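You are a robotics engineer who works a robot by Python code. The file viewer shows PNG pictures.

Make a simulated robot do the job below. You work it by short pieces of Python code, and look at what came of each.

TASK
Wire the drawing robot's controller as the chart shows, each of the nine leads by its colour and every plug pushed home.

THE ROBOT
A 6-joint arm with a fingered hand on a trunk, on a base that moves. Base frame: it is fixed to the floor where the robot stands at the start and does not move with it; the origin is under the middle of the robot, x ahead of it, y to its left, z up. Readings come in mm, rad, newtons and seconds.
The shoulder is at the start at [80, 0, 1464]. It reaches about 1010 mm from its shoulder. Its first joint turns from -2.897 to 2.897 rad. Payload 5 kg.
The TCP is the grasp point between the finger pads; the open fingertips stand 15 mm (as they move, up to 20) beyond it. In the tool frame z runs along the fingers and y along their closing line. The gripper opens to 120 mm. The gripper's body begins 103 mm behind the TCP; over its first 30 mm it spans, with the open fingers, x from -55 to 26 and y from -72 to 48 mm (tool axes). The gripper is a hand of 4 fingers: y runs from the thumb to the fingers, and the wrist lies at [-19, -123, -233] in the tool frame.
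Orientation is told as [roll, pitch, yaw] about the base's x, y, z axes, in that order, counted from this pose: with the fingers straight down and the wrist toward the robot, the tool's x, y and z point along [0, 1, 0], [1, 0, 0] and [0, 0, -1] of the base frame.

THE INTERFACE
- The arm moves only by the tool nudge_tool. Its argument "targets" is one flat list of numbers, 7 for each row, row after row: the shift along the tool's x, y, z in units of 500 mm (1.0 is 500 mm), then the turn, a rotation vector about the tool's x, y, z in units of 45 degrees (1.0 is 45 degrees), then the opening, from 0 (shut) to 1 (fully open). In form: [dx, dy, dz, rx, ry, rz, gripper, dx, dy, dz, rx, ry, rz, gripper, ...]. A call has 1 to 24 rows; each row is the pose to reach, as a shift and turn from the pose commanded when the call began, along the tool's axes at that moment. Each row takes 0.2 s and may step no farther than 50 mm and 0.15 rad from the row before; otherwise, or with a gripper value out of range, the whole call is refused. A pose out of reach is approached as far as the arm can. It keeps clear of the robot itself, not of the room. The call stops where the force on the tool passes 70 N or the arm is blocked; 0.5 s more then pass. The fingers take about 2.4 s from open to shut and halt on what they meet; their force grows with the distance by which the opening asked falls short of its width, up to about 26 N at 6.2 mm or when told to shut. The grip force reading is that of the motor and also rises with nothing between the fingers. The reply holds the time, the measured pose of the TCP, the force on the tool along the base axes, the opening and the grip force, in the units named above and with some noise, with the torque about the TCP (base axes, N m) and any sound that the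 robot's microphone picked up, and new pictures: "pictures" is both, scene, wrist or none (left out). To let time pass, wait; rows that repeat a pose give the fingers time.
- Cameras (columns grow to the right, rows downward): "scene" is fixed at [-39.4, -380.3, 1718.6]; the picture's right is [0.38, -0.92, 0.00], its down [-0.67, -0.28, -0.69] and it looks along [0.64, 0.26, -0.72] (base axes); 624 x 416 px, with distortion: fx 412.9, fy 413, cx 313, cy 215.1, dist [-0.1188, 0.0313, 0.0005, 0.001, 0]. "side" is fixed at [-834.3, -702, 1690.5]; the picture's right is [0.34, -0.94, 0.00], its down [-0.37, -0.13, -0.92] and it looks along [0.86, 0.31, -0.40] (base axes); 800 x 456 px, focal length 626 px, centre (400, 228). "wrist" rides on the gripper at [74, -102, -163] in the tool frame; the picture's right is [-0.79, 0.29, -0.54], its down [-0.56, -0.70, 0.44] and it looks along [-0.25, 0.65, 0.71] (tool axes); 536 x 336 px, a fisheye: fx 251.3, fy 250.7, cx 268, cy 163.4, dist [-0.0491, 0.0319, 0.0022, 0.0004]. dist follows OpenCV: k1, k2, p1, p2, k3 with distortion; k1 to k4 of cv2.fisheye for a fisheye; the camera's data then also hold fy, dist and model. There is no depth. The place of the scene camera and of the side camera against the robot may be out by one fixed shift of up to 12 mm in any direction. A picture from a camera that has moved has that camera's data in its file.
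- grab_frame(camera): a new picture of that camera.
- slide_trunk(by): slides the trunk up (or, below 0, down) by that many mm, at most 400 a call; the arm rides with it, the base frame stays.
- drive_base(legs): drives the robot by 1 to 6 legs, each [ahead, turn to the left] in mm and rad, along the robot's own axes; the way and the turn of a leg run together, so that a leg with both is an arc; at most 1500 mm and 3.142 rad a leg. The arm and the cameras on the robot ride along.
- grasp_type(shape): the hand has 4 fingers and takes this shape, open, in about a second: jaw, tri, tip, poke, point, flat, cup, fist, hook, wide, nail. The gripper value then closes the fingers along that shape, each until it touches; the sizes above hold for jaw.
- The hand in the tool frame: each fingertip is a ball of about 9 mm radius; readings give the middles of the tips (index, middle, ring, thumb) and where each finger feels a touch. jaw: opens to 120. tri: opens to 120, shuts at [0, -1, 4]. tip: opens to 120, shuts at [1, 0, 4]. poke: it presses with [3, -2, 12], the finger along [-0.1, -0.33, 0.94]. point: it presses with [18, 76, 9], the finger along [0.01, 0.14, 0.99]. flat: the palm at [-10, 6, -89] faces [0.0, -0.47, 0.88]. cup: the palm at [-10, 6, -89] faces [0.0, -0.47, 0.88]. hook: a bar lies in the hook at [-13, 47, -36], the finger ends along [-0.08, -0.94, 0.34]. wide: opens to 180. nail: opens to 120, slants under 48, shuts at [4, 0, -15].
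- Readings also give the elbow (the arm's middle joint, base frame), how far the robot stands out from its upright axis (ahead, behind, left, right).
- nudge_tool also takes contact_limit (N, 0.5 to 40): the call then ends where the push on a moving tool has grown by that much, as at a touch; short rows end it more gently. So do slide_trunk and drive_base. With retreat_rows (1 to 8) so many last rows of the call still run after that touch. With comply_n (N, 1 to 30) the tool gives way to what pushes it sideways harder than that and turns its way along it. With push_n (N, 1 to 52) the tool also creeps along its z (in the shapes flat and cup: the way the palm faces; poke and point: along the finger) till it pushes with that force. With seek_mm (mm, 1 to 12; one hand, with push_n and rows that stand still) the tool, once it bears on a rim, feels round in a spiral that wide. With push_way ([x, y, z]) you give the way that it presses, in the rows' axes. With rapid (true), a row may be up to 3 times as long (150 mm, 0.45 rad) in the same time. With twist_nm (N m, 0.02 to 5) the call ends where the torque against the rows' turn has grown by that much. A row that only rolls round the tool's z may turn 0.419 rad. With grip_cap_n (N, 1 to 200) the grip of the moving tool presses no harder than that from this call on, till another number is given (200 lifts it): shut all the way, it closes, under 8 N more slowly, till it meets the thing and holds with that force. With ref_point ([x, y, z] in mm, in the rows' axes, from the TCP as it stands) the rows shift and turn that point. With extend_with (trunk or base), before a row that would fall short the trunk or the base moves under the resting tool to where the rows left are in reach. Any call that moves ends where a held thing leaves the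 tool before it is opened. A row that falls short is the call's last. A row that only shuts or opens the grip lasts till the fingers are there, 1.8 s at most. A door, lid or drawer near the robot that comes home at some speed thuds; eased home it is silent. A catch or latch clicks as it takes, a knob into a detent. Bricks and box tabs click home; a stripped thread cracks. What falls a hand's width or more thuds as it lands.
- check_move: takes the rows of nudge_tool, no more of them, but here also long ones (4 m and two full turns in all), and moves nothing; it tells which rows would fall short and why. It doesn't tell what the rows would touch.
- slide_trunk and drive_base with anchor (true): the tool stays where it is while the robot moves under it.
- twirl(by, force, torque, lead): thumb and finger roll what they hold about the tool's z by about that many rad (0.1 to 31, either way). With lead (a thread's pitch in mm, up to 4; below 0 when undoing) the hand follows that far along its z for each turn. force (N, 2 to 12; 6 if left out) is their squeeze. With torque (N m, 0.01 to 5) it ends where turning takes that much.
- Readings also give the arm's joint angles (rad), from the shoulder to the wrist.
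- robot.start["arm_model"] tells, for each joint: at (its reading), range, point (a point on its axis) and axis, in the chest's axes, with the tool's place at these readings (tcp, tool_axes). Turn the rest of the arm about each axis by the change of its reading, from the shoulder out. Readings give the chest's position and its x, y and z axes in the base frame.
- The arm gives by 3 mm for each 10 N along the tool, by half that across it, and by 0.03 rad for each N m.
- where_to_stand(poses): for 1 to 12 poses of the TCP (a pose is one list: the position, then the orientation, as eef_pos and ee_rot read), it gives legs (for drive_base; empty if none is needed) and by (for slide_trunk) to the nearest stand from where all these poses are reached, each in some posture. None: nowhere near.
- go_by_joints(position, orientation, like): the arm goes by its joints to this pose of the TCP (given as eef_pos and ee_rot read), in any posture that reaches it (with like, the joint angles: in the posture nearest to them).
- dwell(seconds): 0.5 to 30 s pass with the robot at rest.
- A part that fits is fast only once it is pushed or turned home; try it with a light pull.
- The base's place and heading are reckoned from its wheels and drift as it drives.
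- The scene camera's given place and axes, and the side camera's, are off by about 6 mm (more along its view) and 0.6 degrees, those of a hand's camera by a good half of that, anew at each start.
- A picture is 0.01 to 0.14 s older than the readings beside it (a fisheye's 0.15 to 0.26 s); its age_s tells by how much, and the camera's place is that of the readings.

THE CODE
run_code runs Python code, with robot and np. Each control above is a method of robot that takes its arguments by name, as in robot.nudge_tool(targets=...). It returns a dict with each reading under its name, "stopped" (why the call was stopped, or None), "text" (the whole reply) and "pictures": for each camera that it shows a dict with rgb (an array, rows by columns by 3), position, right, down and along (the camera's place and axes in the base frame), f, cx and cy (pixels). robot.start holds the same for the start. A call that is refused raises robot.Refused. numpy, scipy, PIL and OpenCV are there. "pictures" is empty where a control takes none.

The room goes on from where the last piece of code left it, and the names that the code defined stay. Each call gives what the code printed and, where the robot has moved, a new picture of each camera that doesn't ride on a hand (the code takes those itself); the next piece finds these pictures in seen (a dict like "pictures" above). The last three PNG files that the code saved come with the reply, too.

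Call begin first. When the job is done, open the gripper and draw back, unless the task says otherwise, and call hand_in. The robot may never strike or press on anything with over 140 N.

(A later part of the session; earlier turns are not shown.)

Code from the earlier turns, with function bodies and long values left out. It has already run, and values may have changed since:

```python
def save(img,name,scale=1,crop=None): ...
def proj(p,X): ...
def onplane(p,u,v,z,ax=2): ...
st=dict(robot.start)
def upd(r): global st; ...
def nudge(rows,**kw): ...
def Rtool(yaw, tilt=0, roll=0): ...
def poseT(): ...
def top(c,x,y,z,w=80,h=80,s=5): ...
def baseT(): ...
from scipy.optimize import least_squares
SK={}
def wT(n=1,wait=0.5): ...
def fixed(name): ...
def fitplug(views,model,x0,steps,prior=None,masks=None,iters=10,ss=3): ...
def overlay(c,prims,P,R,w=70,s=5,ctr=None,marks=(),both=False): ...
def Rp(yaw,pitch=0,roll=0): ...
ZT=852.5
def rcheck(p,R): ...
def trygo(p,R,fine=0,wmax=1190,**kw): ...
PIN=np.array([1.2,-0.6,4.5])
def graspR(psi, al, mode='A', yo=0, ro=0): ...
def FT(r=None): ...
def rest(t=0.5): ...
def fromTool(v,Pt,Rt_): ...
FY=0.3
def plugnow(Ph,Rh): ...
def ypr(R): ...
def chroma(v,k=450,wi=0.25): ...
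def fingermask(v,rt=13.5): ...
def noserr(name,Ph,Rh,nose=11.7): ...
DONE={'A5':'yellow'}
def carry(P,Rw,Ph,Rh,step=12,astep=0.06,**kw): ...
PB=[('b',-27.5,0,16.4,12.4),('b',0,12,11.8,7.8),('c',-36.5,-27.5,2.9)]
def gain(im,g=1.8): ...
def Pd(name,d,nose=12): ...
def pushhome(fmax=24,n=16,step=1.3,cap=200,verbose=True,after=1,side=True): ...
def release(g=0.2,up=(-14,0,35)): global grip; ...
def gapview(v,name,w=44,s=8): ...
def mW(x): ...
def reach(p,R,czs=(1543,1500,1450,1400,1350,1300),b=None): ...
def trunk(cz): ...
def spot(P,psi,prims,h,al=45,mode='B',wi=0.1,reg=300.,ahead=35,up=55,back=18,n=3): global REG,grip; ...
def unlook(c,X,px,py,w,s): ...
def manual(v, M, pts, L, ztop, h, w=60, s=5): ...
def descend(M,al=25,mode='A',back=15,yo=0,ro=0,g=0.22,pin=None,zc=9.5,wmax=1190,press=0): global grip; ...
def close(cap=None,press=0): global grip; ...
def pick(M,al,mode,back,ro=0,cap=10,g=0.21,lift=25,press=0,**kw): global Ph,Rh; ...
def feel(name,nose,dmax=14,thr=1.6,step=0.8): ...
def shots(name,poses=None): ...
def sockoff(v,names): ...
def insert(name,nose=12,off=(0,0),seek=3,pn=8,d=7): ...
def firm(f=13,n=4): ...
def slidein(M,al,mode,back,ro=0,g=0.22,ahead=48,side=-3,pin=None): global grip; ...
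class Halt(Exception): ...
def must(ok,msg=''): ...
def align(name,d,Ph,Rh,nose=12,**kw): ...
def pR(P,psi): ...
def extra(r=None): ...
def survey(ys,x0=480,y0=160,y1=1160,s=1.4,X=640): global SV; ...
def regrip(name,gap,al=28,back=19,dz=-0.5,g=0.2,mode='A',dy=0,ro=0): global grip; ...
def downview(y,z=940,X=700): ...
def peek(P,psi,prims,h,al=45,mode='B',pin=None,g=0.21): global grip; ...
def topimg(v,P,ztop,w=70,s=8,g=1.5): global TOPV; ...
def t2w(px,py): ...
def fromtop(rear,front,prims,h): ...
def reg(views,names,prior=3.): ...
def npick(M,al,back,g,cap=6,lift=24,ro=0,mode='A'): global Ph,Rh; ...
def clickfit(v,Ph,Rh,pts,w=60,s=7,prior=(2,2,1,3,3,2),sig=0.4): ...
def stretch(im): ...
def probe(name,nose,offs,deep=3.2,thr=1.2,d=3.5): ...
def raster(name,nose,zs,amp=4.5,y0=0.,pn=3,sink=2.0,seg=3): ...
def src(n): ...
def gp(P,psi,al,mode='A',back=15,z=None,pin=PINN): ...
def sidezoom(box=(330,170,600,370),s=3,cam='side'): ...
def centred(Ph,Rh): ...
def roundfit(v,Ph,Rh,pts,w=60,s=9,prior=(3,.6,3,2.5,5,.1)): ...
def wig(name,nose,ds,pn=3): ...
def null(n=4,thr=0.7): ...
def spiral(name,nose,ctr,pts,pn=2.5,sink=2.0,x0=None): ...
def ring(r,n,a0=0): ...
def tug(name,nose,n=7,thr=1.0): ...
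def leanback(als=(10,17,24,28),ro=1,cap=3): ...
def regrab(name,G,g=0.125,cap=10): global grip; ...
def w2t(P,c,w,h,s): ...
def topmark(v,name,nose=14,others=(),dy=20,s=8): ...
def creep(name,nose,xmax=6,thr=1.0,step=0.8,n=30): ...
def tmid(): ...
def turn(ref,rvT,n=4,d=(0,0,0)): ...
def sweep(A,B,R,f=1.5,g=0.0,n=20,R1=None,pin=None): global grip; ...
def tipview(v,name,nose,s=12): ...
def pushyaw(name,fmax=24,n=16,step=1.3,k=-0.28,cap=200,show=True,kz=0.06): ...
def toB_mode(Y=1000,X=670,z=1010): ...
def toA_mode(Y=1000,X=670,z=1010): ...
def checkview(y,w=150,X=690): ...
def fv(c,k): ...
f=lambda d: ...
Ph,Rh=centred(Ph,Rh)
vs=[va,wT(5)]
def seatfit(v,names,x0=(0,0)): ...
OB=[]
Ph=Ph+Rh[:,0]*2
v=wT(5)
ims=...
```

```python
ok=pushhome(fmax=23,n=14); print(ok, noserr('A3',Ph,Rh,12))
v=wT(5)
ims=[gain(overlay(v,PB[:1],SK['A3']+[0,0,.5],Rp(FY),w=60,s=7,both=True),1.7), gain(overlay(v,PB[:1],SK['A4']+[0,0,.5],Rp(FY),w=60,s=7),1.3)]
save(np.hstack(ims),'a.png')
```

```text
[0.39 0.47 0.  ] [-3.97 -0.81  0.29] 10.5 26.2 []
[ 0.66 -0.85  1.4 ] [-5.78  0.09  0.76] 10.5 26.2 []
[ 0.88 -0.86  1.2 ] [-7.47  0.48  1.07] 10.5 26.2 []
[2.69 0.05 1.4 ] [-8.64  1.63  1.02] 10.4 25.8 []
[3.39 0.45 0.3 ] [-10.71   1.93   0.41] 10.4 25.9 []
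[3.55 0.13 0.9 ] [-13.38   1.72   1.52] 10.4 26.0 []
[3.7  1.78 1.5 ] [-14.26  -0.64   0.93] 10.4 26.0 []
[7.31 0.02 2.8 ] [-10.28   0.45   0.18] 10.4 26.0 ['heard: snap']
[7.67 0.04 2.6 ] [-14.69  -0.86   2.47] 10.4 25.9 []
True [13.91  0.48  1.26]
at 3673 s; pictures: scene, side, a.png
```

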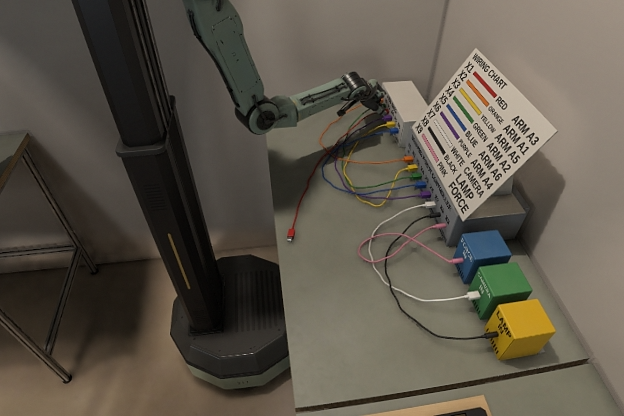

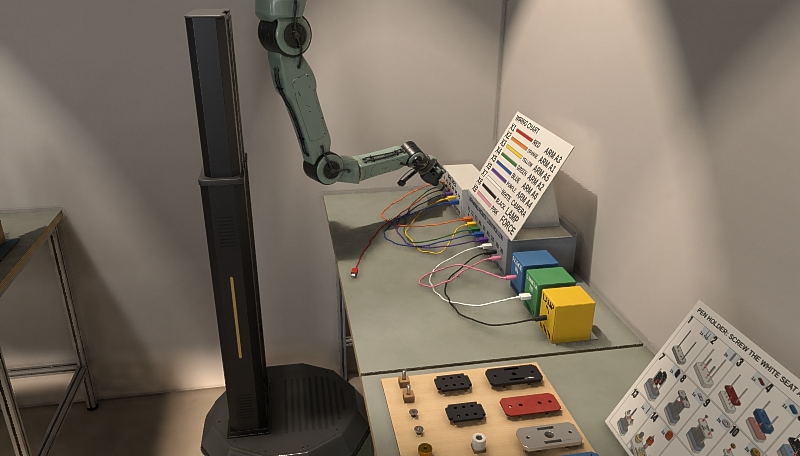

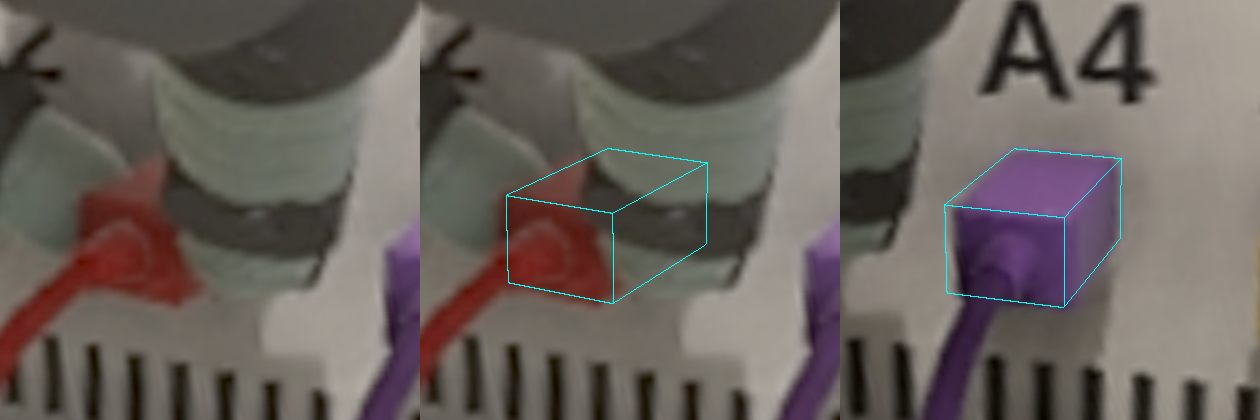

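```python
firm(17); release(g=0.17,up=(-25,0,35)); DONE['A3']='red'
must(trygo([670,1000,1000.],graspR(0,45,'B')))
v=wT(4); save(gain(v['rgb'],1.3),'b.png')
c=fixed('scene'); save(gain(top(c,350,540,ZT+6,260,160,4),1.4),'a.png')
for uv in [(289,243),(292,230)]: print(uv,onplane(c,*uv,ZT+6))
```

```text
firm [-19.74  -0.9    1.66] []
release at [-13.27   0.31   0.7 ]
(289, 243) [342.28 495.07 858.5 ]
(292, 230) [355.17 540.92 858.5 ]
at 3685 s; pictures: scene, side, b.png, a.png
```

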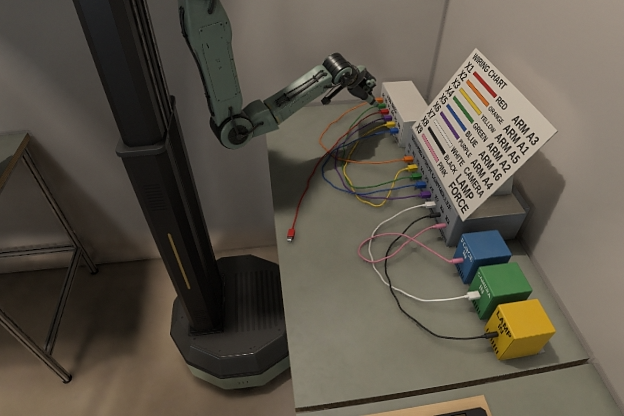

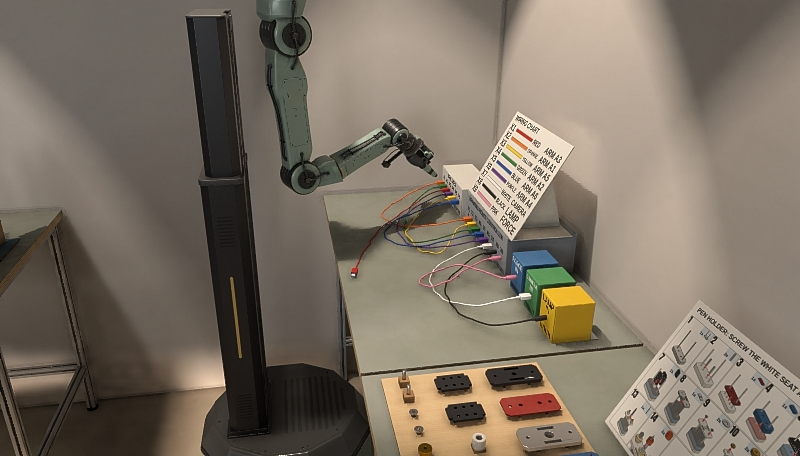

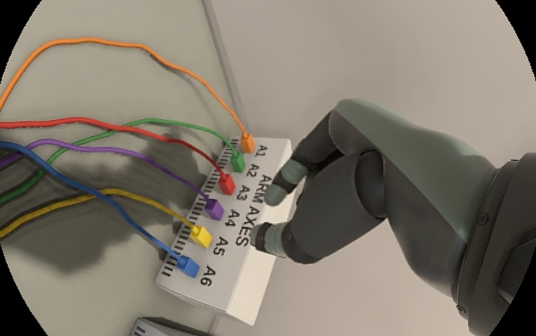

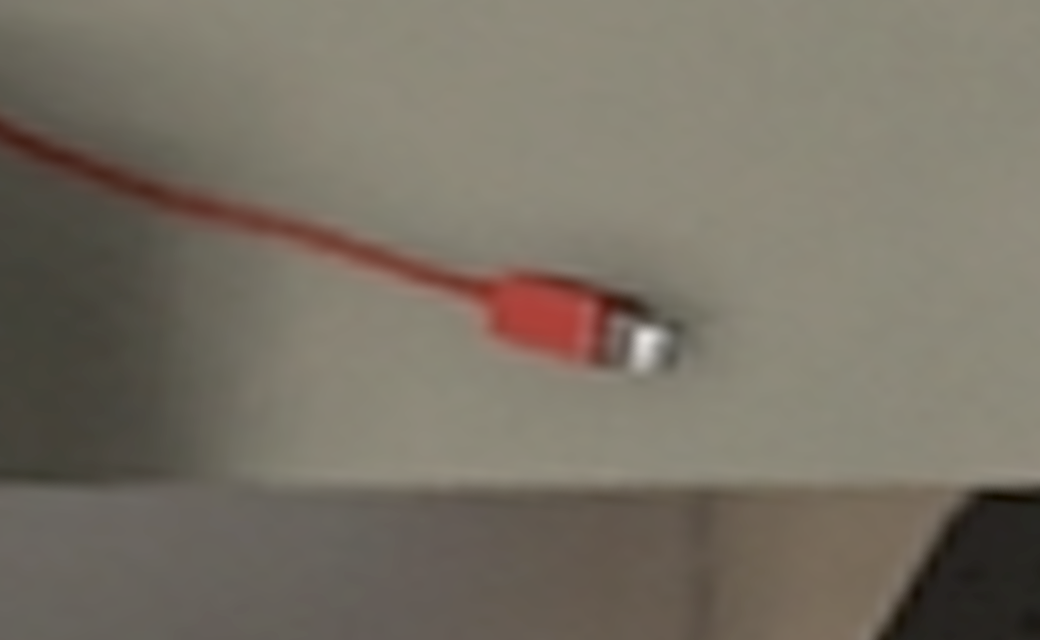

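```python
b=np.array(baseT()); RB=graspR(-104,45,'B',0,3); G=np.array([344,550,ZT+6.3])
for bx in (-100,-120,-140):
    b[0]=bx; print(bx,reach(G-RB@PIN,RB,b=b))
must(trygo([680,760,1010.],graspR(-10,45,'B')))
r=upd(robot.drive_base(legs=[[-240,0]],contact_limit=6)); print(r['stopped'],baseT(),poseT()[0])
must(trygo([470,620,ZT+130],graspR(-55,45,'B')))
print(rcheck(G-RB@PIN,RB)[:250])
```

```text
-100 ['0.94/ 32', '0.82/ 22', '0.67/ 17', '0.52/ 19', '0.39/ 29', '0.28/ 47']
-120 ['0.99/ 51', '0.86/ 41', '0.71/ 36', '0.57/ 39', '0.44/ 49', '0.33/ 68']
-140 ['1.04/ 71', '0.91/ 61', '0.75/ 56', '0.61/ 59', '0.49/ 69', '0.37/ 88']
None (np.float64(-119.54761686671901), np.float64(737.6863068415248), np.float64(0.6280513220121335)) [ 441.7   757.07 1009.9 ]
every row is in reach
at 3695 s; pictures: scene, side
```

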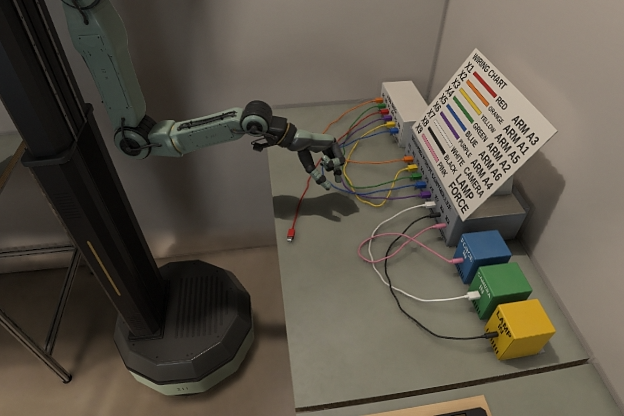

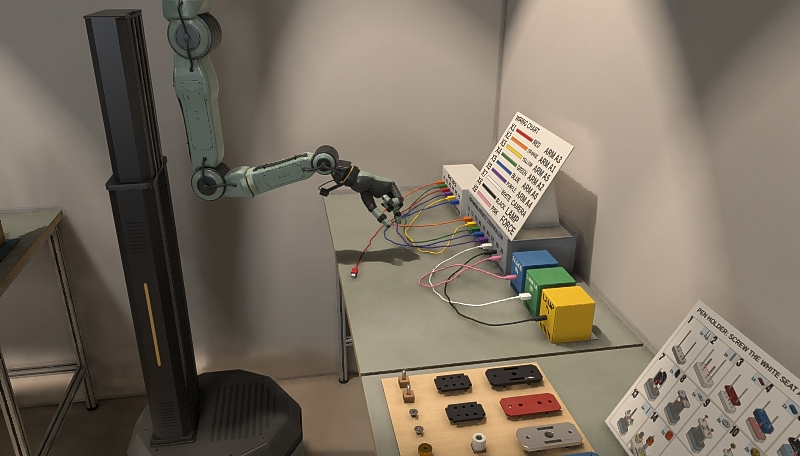

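```python
must(trygo([400,540,ZT+100],graspR(-90,45,'B')))
v,M,im=spot([340,530],-104,PB,6.3,45,'B'); must(v is not None)
v,M,im=spot(M[1][:2],ypr(M[2])[0],PB,6.3,45,'B',ahead=25,up=48); must(v is not None); save(im,'a.png'); save(gain(v['rgb'],1.3),'b.png')
```

```text
spot [ 347.    538.99 -103.91] [25.5]
spot [ 345.05  539.98 -104.51] [26.7]
at 3700 s; pictures: scene, side, a.png, b.png
```

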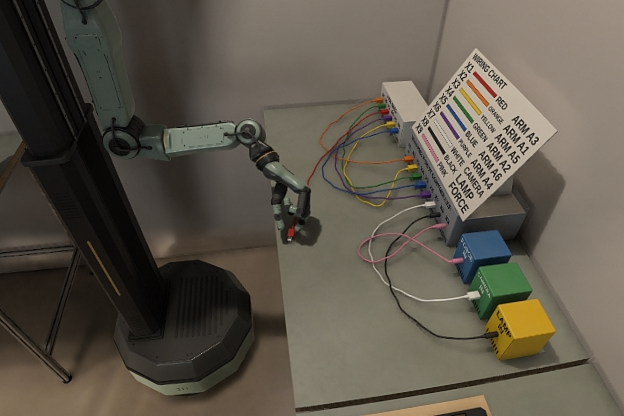

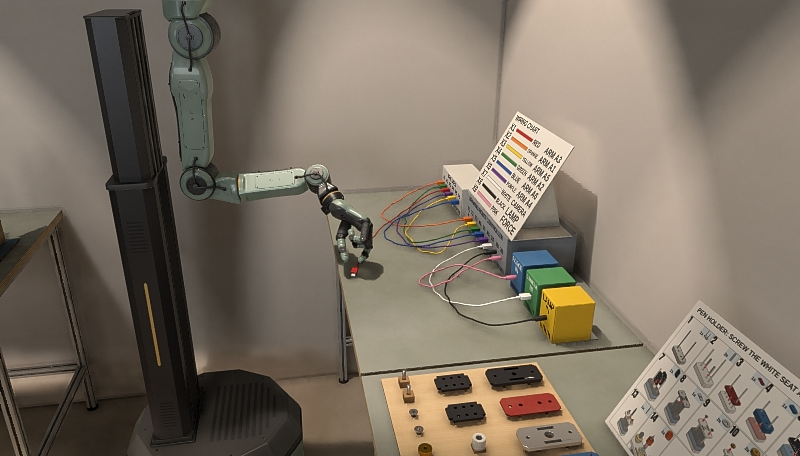

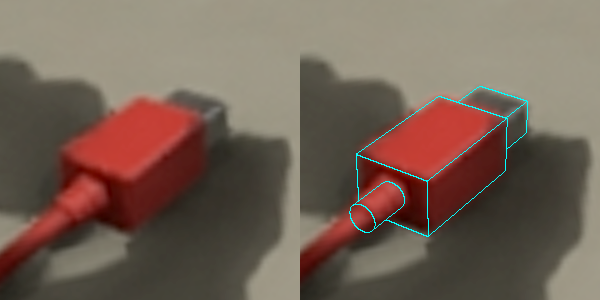

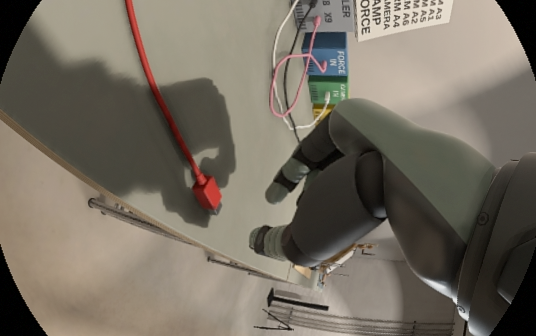

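```python
M=(M[0],np.array([346.,539.3,M[1][2]]),Rp(-104))
v2,im2=pick(M,45,'B',17.5,3,cap=11,g=0.21); must(v2 is not None); save(im2,'a.png')
Ph,Rh=centred(Ph,Rh)
```

```text
down [-0.42  0.46  0.08] [(864.2, 1.34), (864.7, 2.96)] [-0.26 -0.56  3.93] tip z 9.675793709841173 9.48587471900214
gripped 15.6 4.4 [-0.21  0.27  0.26] [[1.8, 8.9, 3.9], None, None, [-0.1, -8.0, 2.8]] []
lifted 15.6 5.6 [[1.9, 8.3, 3.7], None, None, [-0.4, -8.1, 3.0]]
axis at pinch (tool) [ 2.92 -0.34  5.71] mid [0.85 0.   3.65] back 18.632123034262904
at 3726 s; pictures: scene, side, a.png
```

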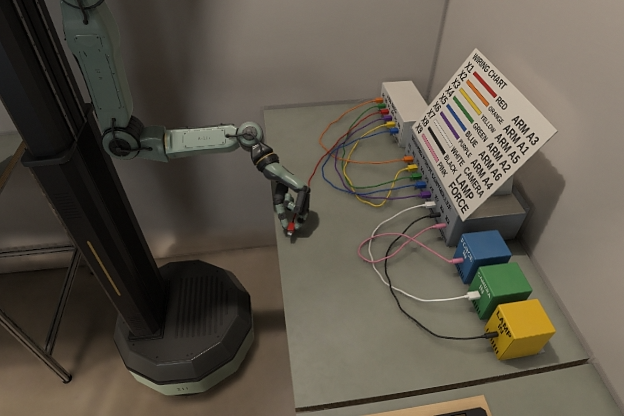

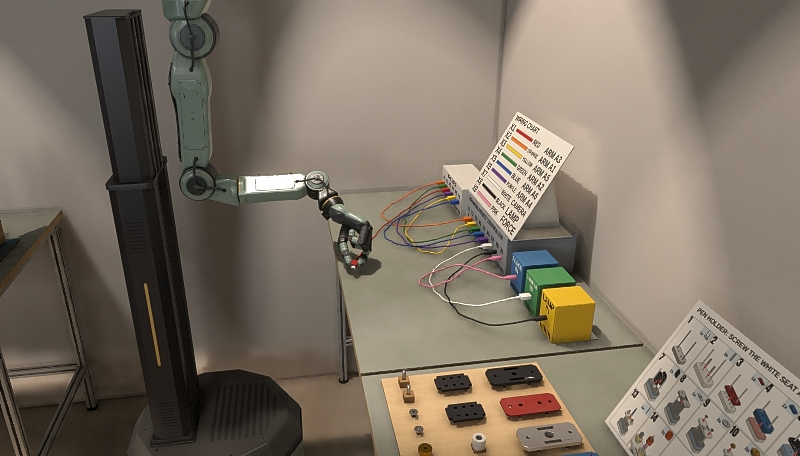

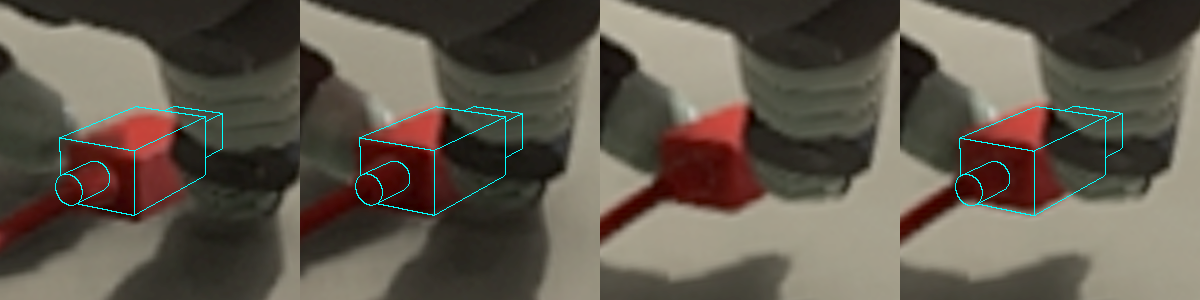

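```python
nudge([[0]*6+[0.]]*3,grip_cap_n=12); rest(); print(st['finger_gap'],st['gripper_force'])
must(carry([380,550,ZT+75],Rp(-98),Ph,Rh,contact_limit=6))
must(carry([470,570,ZT+105],Rp(-75),Ph,Rh,contact_limit=6))
must(carry([540,640,ZT+115],Rp(-40),Ph,Rh,contact_limit=6))
r=upd(robot.drive_base(legs=[[100,0]],contact_limit=6)); print(r['stopped'],baseT(),plugnow(Ph,Rh)[0],FT(),st['finger_gap'])
must(carry([590,760,ZT+115],Rp(-10),Ph,Rh,contact_limit=6))
r=upd(robot.drive_base(legs=[[90,0]],contact_limit=6)); print(r['stopped'],baseT(),plugnow(Ph,Rh)[0],FT(),st['finger_gap'],st['gripper_force'])
must(carry(Pd('X1',60)+[0,12,45],Rp(FY),Ph,Rh,contact_limit=6,fine=1)); va=wT(5); print(sockoff(va,['X1'])); save(gain(va['rgb'],1.3),'b.png')
save(np.hstack([gain(overlay(va,PB,*fromTool(va,Ph,Rh),w=40,s=7),1.5),fv(va,'X1')]+[gain(overlay(va,PB[:1],SK[k]+[0,0,.5],Rp(FY),w=40,s=7),1.3) for k in ('X2','A6')]),'a.png')
```

```text
15.1 4.9
None (np.float64(-23.2247262788918), np.float64(743.3644006066411), np.float64(0.6853471015252097)) [642.05 642.73 966.22] [ 0.16 -0.32  0.8 ] 13.0
None (np.float64(69.67624384657455), np.float64(745.3668365599806), np.float64(0.9718259990906262)) [682.16 763.14 967.98] [-0.97 -0.47 -0.8 ] 15.0 5.2
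  X1 [0.   1.19 1.88]
[0.   1.19 1.88]
at 3753 s; pictures: scene, side, b.png, a.png
```

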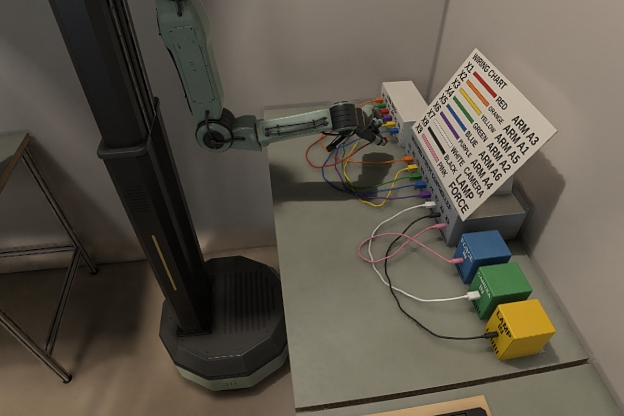

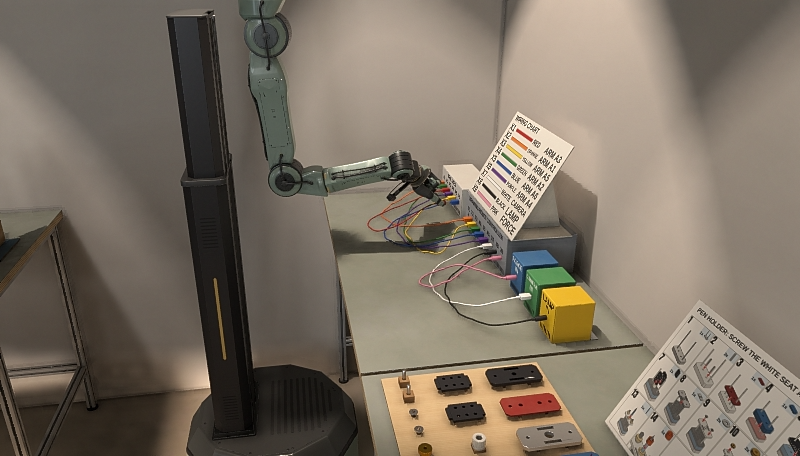

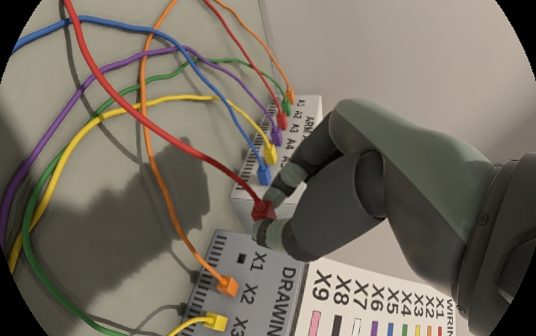

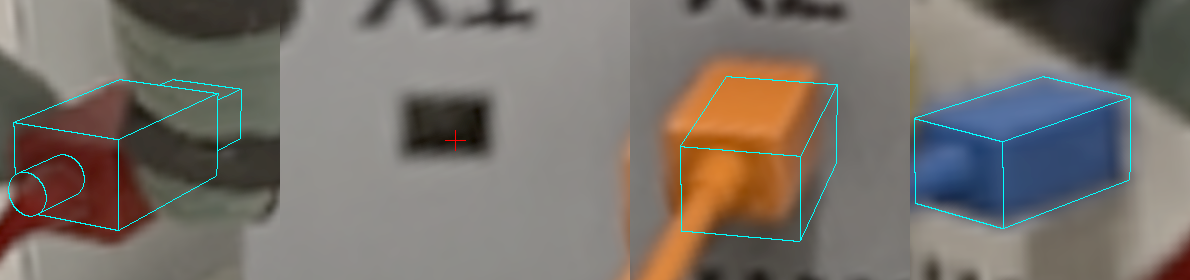

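```python
must(carry(Pd('X1',45)+[0,18,42],Rp(FY),Ph,Rh,contact_limit=6,fine=1)); vb=wT(5); ob=sockoff(vb,['X1'])
must(carry(Pd('X1',70)+[0,10,32],Rp(FY),Ph,Rh,contact_limit=6,fine=1)); vc=wT(5); oc=sockoff(vc,['X1'])
obs=[(c_,o) for c_,o in [(va,[0,1.19,1.88]),(vb,ob),(vc,oc)] if o is not None]
f=lambda d:np.r_[np.ravel([(proj(c_,SK['X1']+d)-proj(c_,SK['X1']+np.array(o)))/0.7 for c_,o in obs]),d/np.array([4,4,0.6])]
s=least_squares(f,np.zeros(3)); print(s.x)
for w_ in (va,vb): seatfit(w_,['A5','A6','X2','X3'],x0=(0,1.5))
save(np.hstack([gain(overlay(w_,PB,*fromTool(w_,Ph,Rh),w=50,s=7),1.5) for w_ in (va,vb,vc)]),'a.png')
```

```text
X1 [0.   2.09 2.33]
  X1 [0.   1.6  1.05]
[3.61 2.97 0.22]
   A5 [ 1.96 -2.1 ] [0.34 0.17] [31.7]
   A6 [0.88 0.1 ] [0.28 0.17] [26.3]
   X2 [2.55 1.97] [0.1  0.11] [24.6]
   X3 [1.41 1.92] [0.1  0.13] [25.3]
   A5 [ 3.2  -1.39] [0.27 0.16] [29.7]
   A6 [1.93 0.63] [0.24 0.16] [27.0]
   X2 [3.41 2.33] [0.09 0.1 ] [25.3]
at 3759 s; pictures: scene, side, a.png
```

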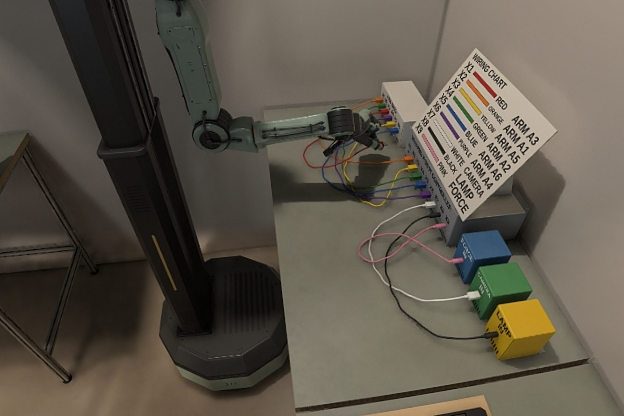

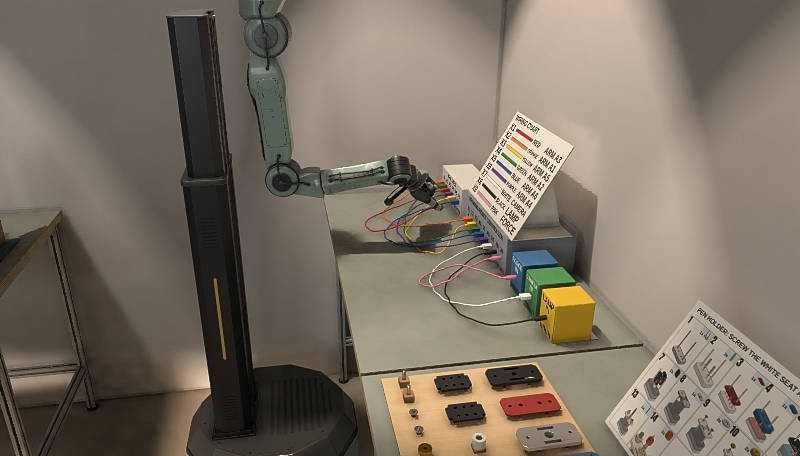

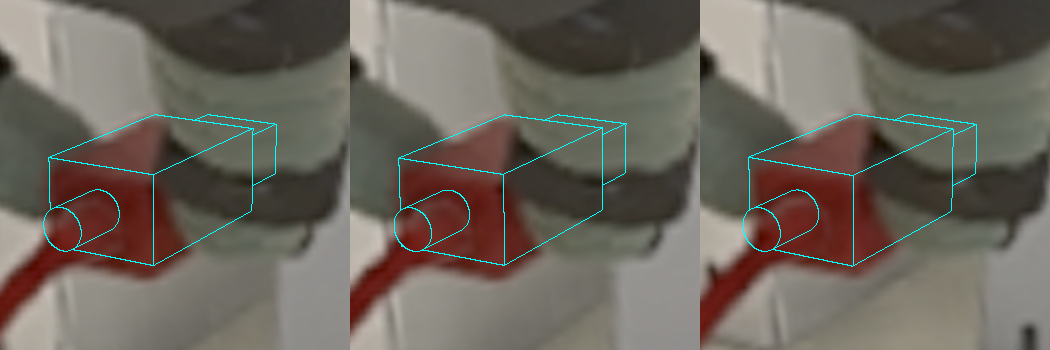

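```python
for k in SK: SK[k]=SK[k]+np.array([3.3,2.9,0])
Ph=Ph+Rh[:,0]*1.5
must(carry(Pd('X1',22)+[0,0,10],Rp(FY),Ph,Rh,contact_limit=5))
must(carry(Pd('X1',20),Rp(FY),Ph,Rh,contact_limit=5,fine=1))
e0,e1=insert('X1',off=(0,0.7),seek=3.5)
v=wT(5)
ims=[gain(overlay(v,PB,*fromTool(v,Ph,Rh),w=60,s=7,both=True,marks=[SK['X1']]),1.7), gain(overlay(v,PB[:1],SK['X2']+[0,0,.5],Rp(FY),w=60,s=7),1.3)]
save(np.hstack(ims),'a.png'); print(st['touch'],FT())
```

```text
aligned [-7.22 -0.58 -0.38]
touch False [9.08 0.69 0.95] [-2.52  0.49 -0.8 ]
['the tool went since the first touch: [1.4, -4.8, -0.8]']
after seek [13.15 -0.12  0.11] [-6.51  0.02  2.48] 12.7 12.1
[[2.4, 9.0, 5.2], None, None, [0.8, -7.8, 2.9]] [-7.12  0.5   2.76]
at 3791 s; pictures: scene, side, a.png
```

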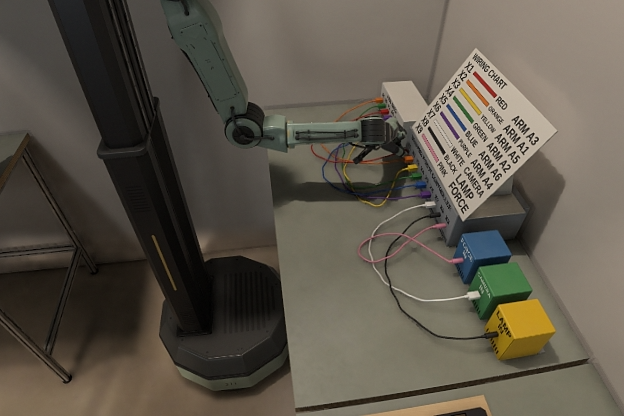

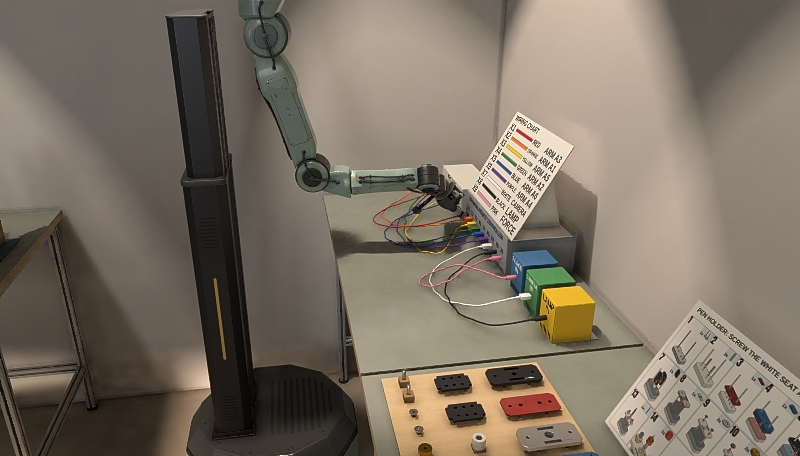

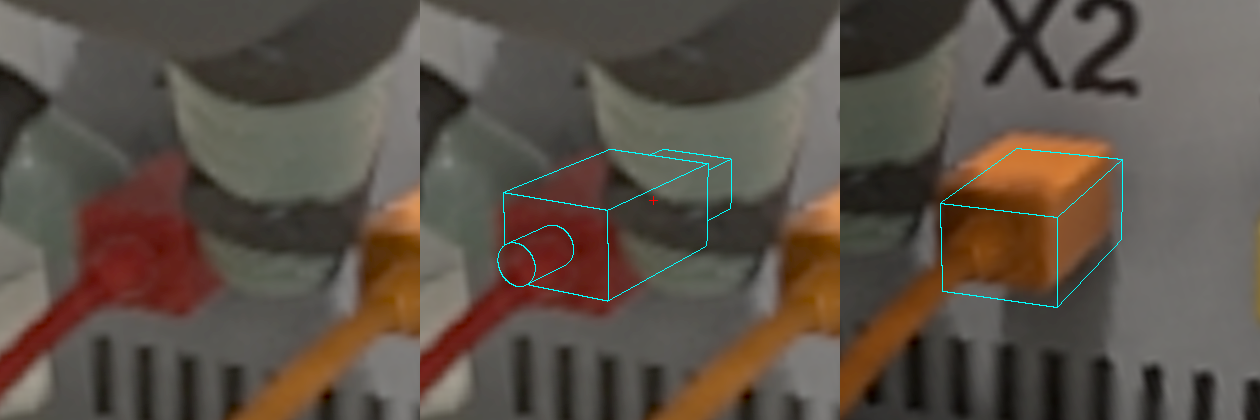

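```python
print(null(), noserr('X1',Ph,Rh,12))
ok=pushhome(fmax=23,n=14); print(ok, noserr('X1',Ph,Rh,12))
v=wT(5)
ims=[gain(overlay(v,PB[:1],SK['X1']+[0,0,.5],Rp(FY),w=60,s=7,both=True),1.7), gain(overlay(v,PB[:1],SK['X2']+[0,0,.5],Rp(FY),w=60,s=7),1.3)]
save(np.hstack(ims),'a.png')
```

```text
[-6.57  0.33  0.49] [15.07  0.64 -0.72]
[-3.06  0.51 -0.7 ] [-6.71  0.25  0.19] 13.1 26.4 []
[-2.92  0.55 -0.6 ] [-7.99  0.42  0.64] 13.2 26.2 []
[-0.62  1.52  0.2 ] [-11.05   0.57   1.22] 13.2 26.1 []
[-0.43  1.64  0.3 ] [-12.34   0.26   1.39] 13.0 26.5 []
[2.57 1.62 0.3 ] [-8.86  0.58  0.35] 13.2 25.8 ['heard: snap']
[ 2.86  0.53 -0.7 ] [-11.24   0.98   0.1 ] 13.2 25.9 []
True [20.16  0.59  0.64]
at 3803 s; pictures: scene, side, a.png
```

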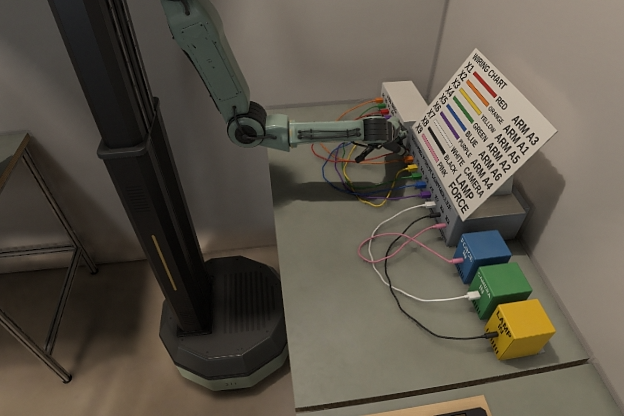

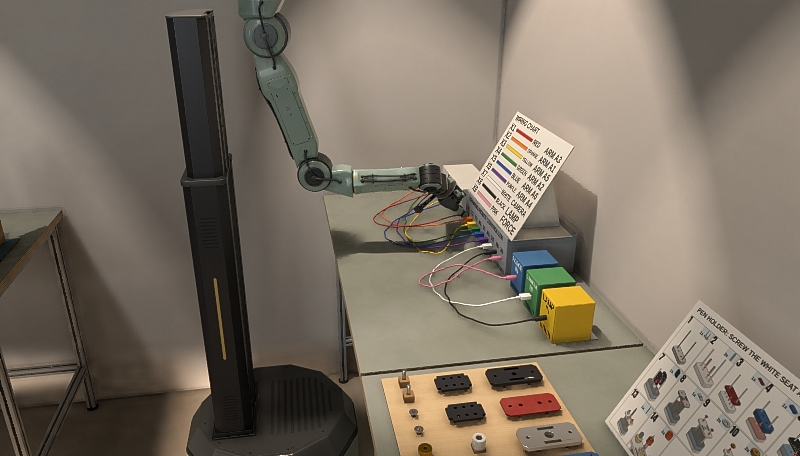

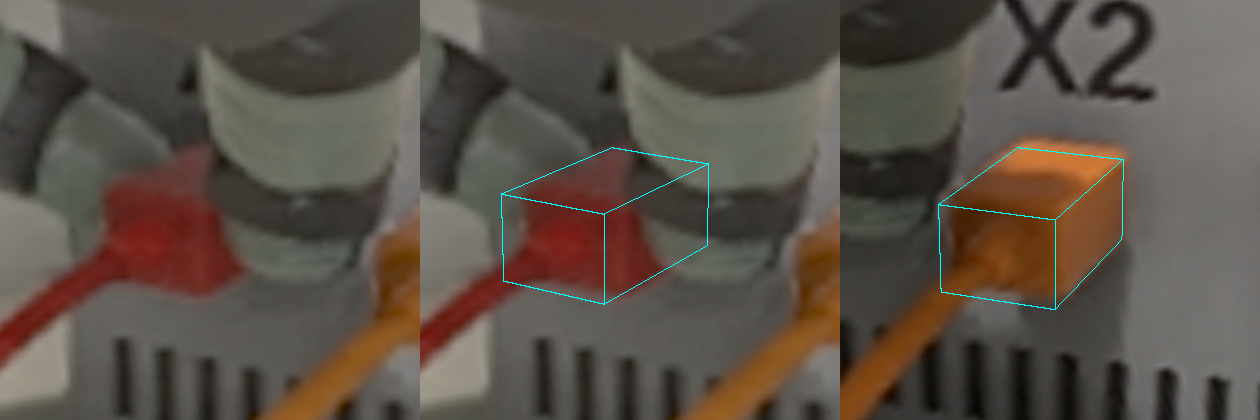

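```python
firm(16); release(g=0.18,up=(-25,0,35)); DONE['X1']='red'
must(trygo([660,860,1010.],Rtool(90,-35)))
toA_mode(Y=900)
CV={}
v,im1=checkview(985,w=170); CV['Aright']=v
print(poseT()[0]+poseT()[1]@[-19,-123,-233], v['position'])
R=graspR(0,15,'A',0,25)
for y in (1040,1080,1110): print(y,np.array([690,y-45,975.])+R@[-19,-123,-233], np.array([690,y-45,975.])+R@[74,-102,-163])
save(im1,'a.png'); save(gain(v['rgb'],1.3),'b.png')
```

```text
firm [-16.07   0.21   0.78] []
release at [-12.98  -0.11  -1.13]
[ 610.51  959.39 1225.91] [ 720.72  958.7  1181.71]
1040 [ 611.34 1013.44 1226.5 ] [ 719.29 1012.81 1178.16]
1080 [ 611.34 1053.44 1226.5 ] [ 719.29 1052.81 1178.16]
1110 [ 611.34 1083.44 1226.5 ] [ 719.29 1082.81 1178.16]
at 3825 s; pictures: scene, side, a.png, b.png
```

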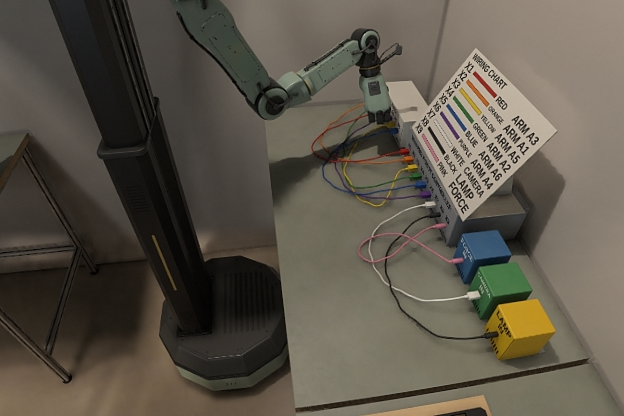

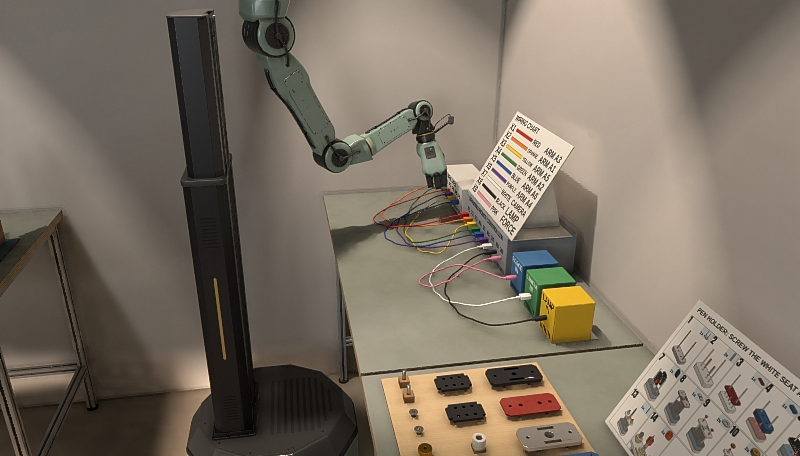

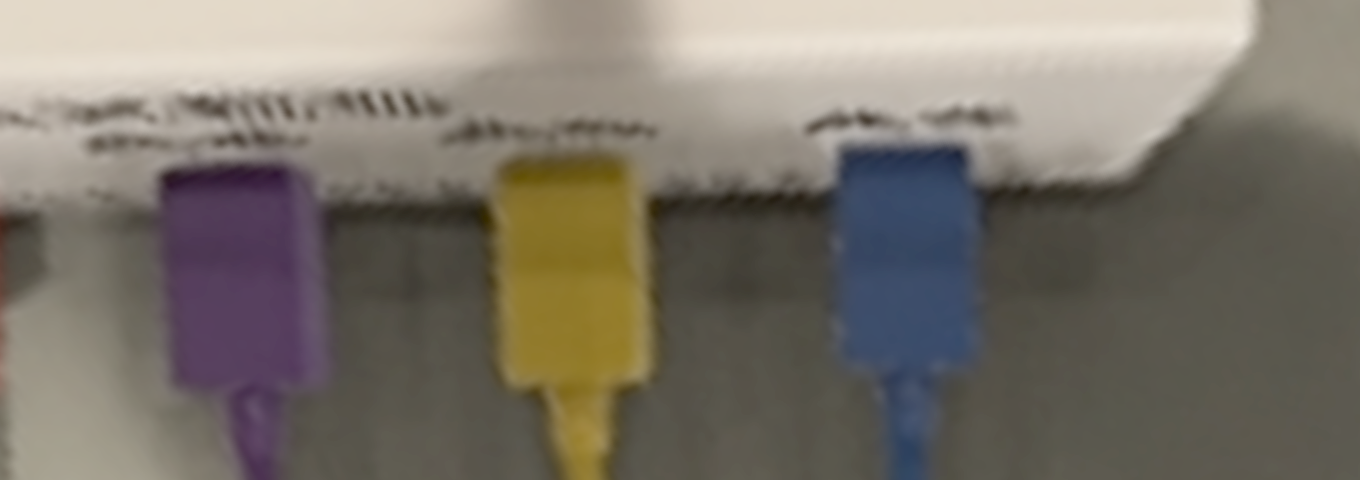

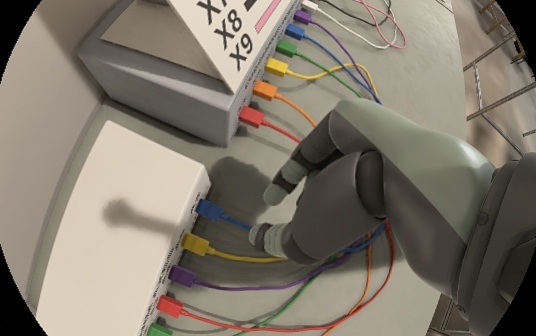

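```python
v,im1=checkview(1128,w=170); CV['Aleft']=v; save(im1,'a.png')
v,im2=checkview(795,w=170); CV['Xleft']=v; save(im2,'b.png')
v,im3=checkview(670,w=170); CV['Xmid']=v; save(im3,'c.png')
```

```text
at 3832 s; pictures: scene, side, a.png, b.png, c.png
```

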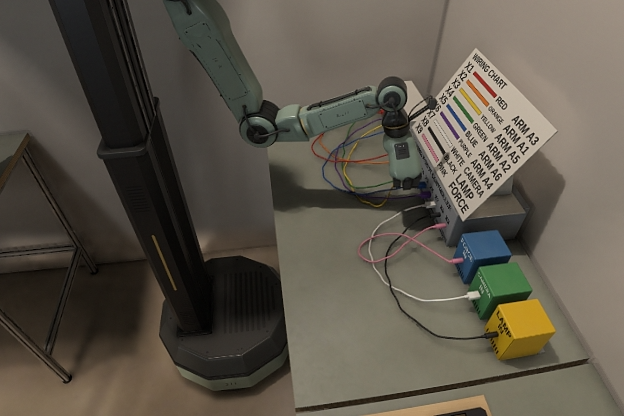

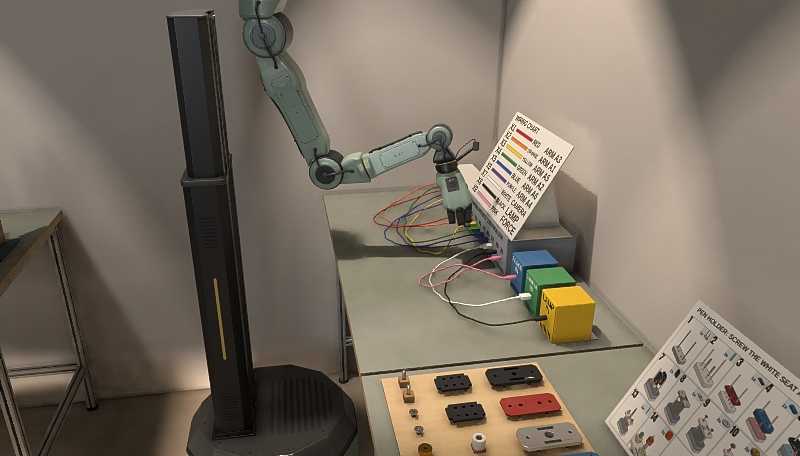

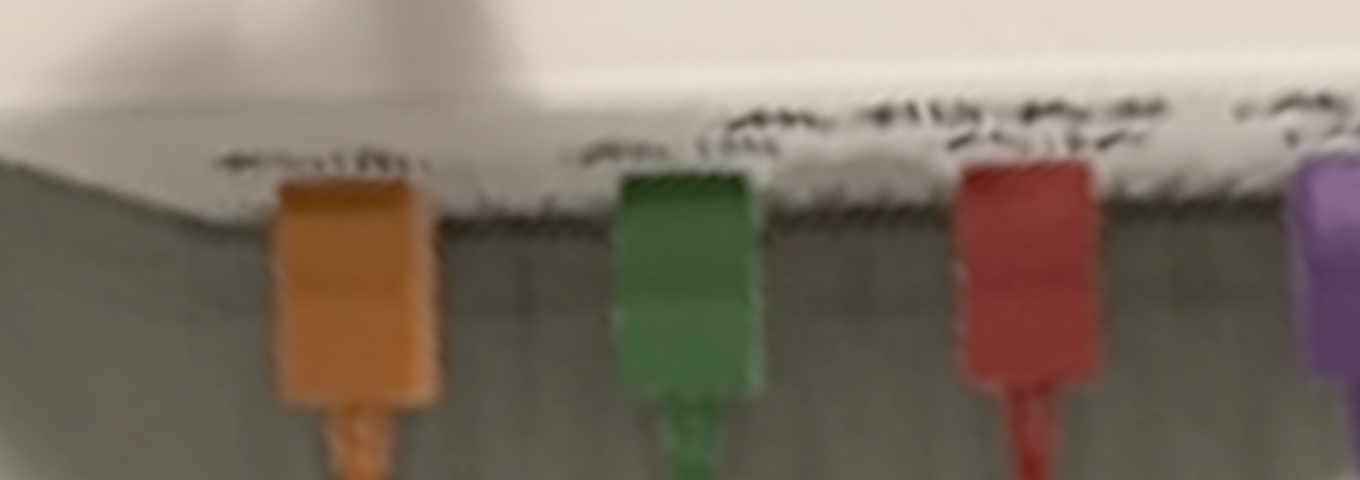

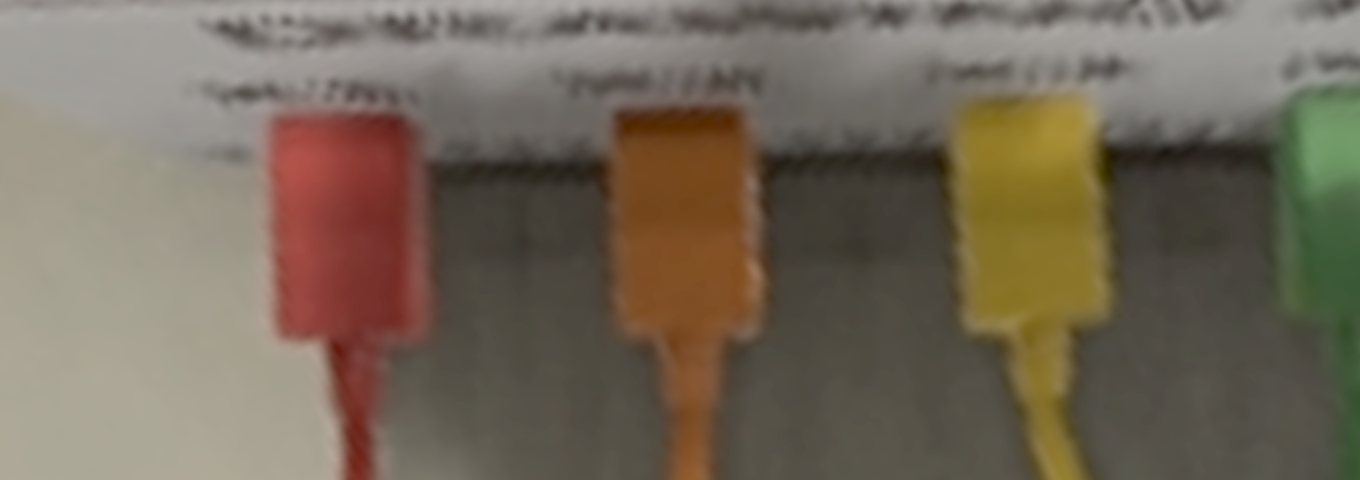

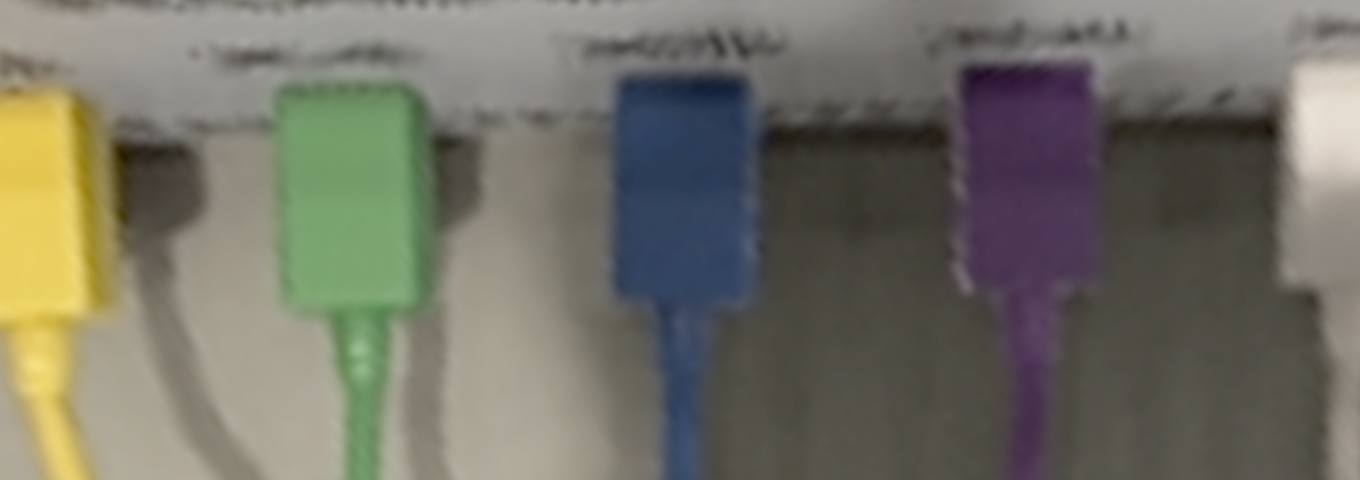

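```python
v,im1=checkview(548,w=170); CV['Xright']=v; save(im1,'a.png')
ims=[]
for k in ('FORCE','CAMERA','LAMP'):
    y=SK[k][1]; R=graspR(0,15,'A',0,25)
    if trygo([695,y-10,985.],R,contact_limit=6):
        v=wT(5); CV[k]=v; ims.append(gain(top(v,745,y,903,56,60,8),1.6))
    else: print('no',k); break
if ims: save(np.hstack(ims),'b.png')
save(gain(v['rgb'],1.3),'c.png')
```

```text
SKIP [695.   153.61 985.  ] (array([ 0.9 ,  1.21,  0.  ,  0.03,  0.02, -0.93,  0.81]), np.float64(36.2), 0.0, np.float64(0.26)) [ 398.49  438.58 1392.92] [ 594.3   198.78 1247.41]
no LAMP
at 3846 s; pictures: scene, side, a.png, b.png, c.png
```

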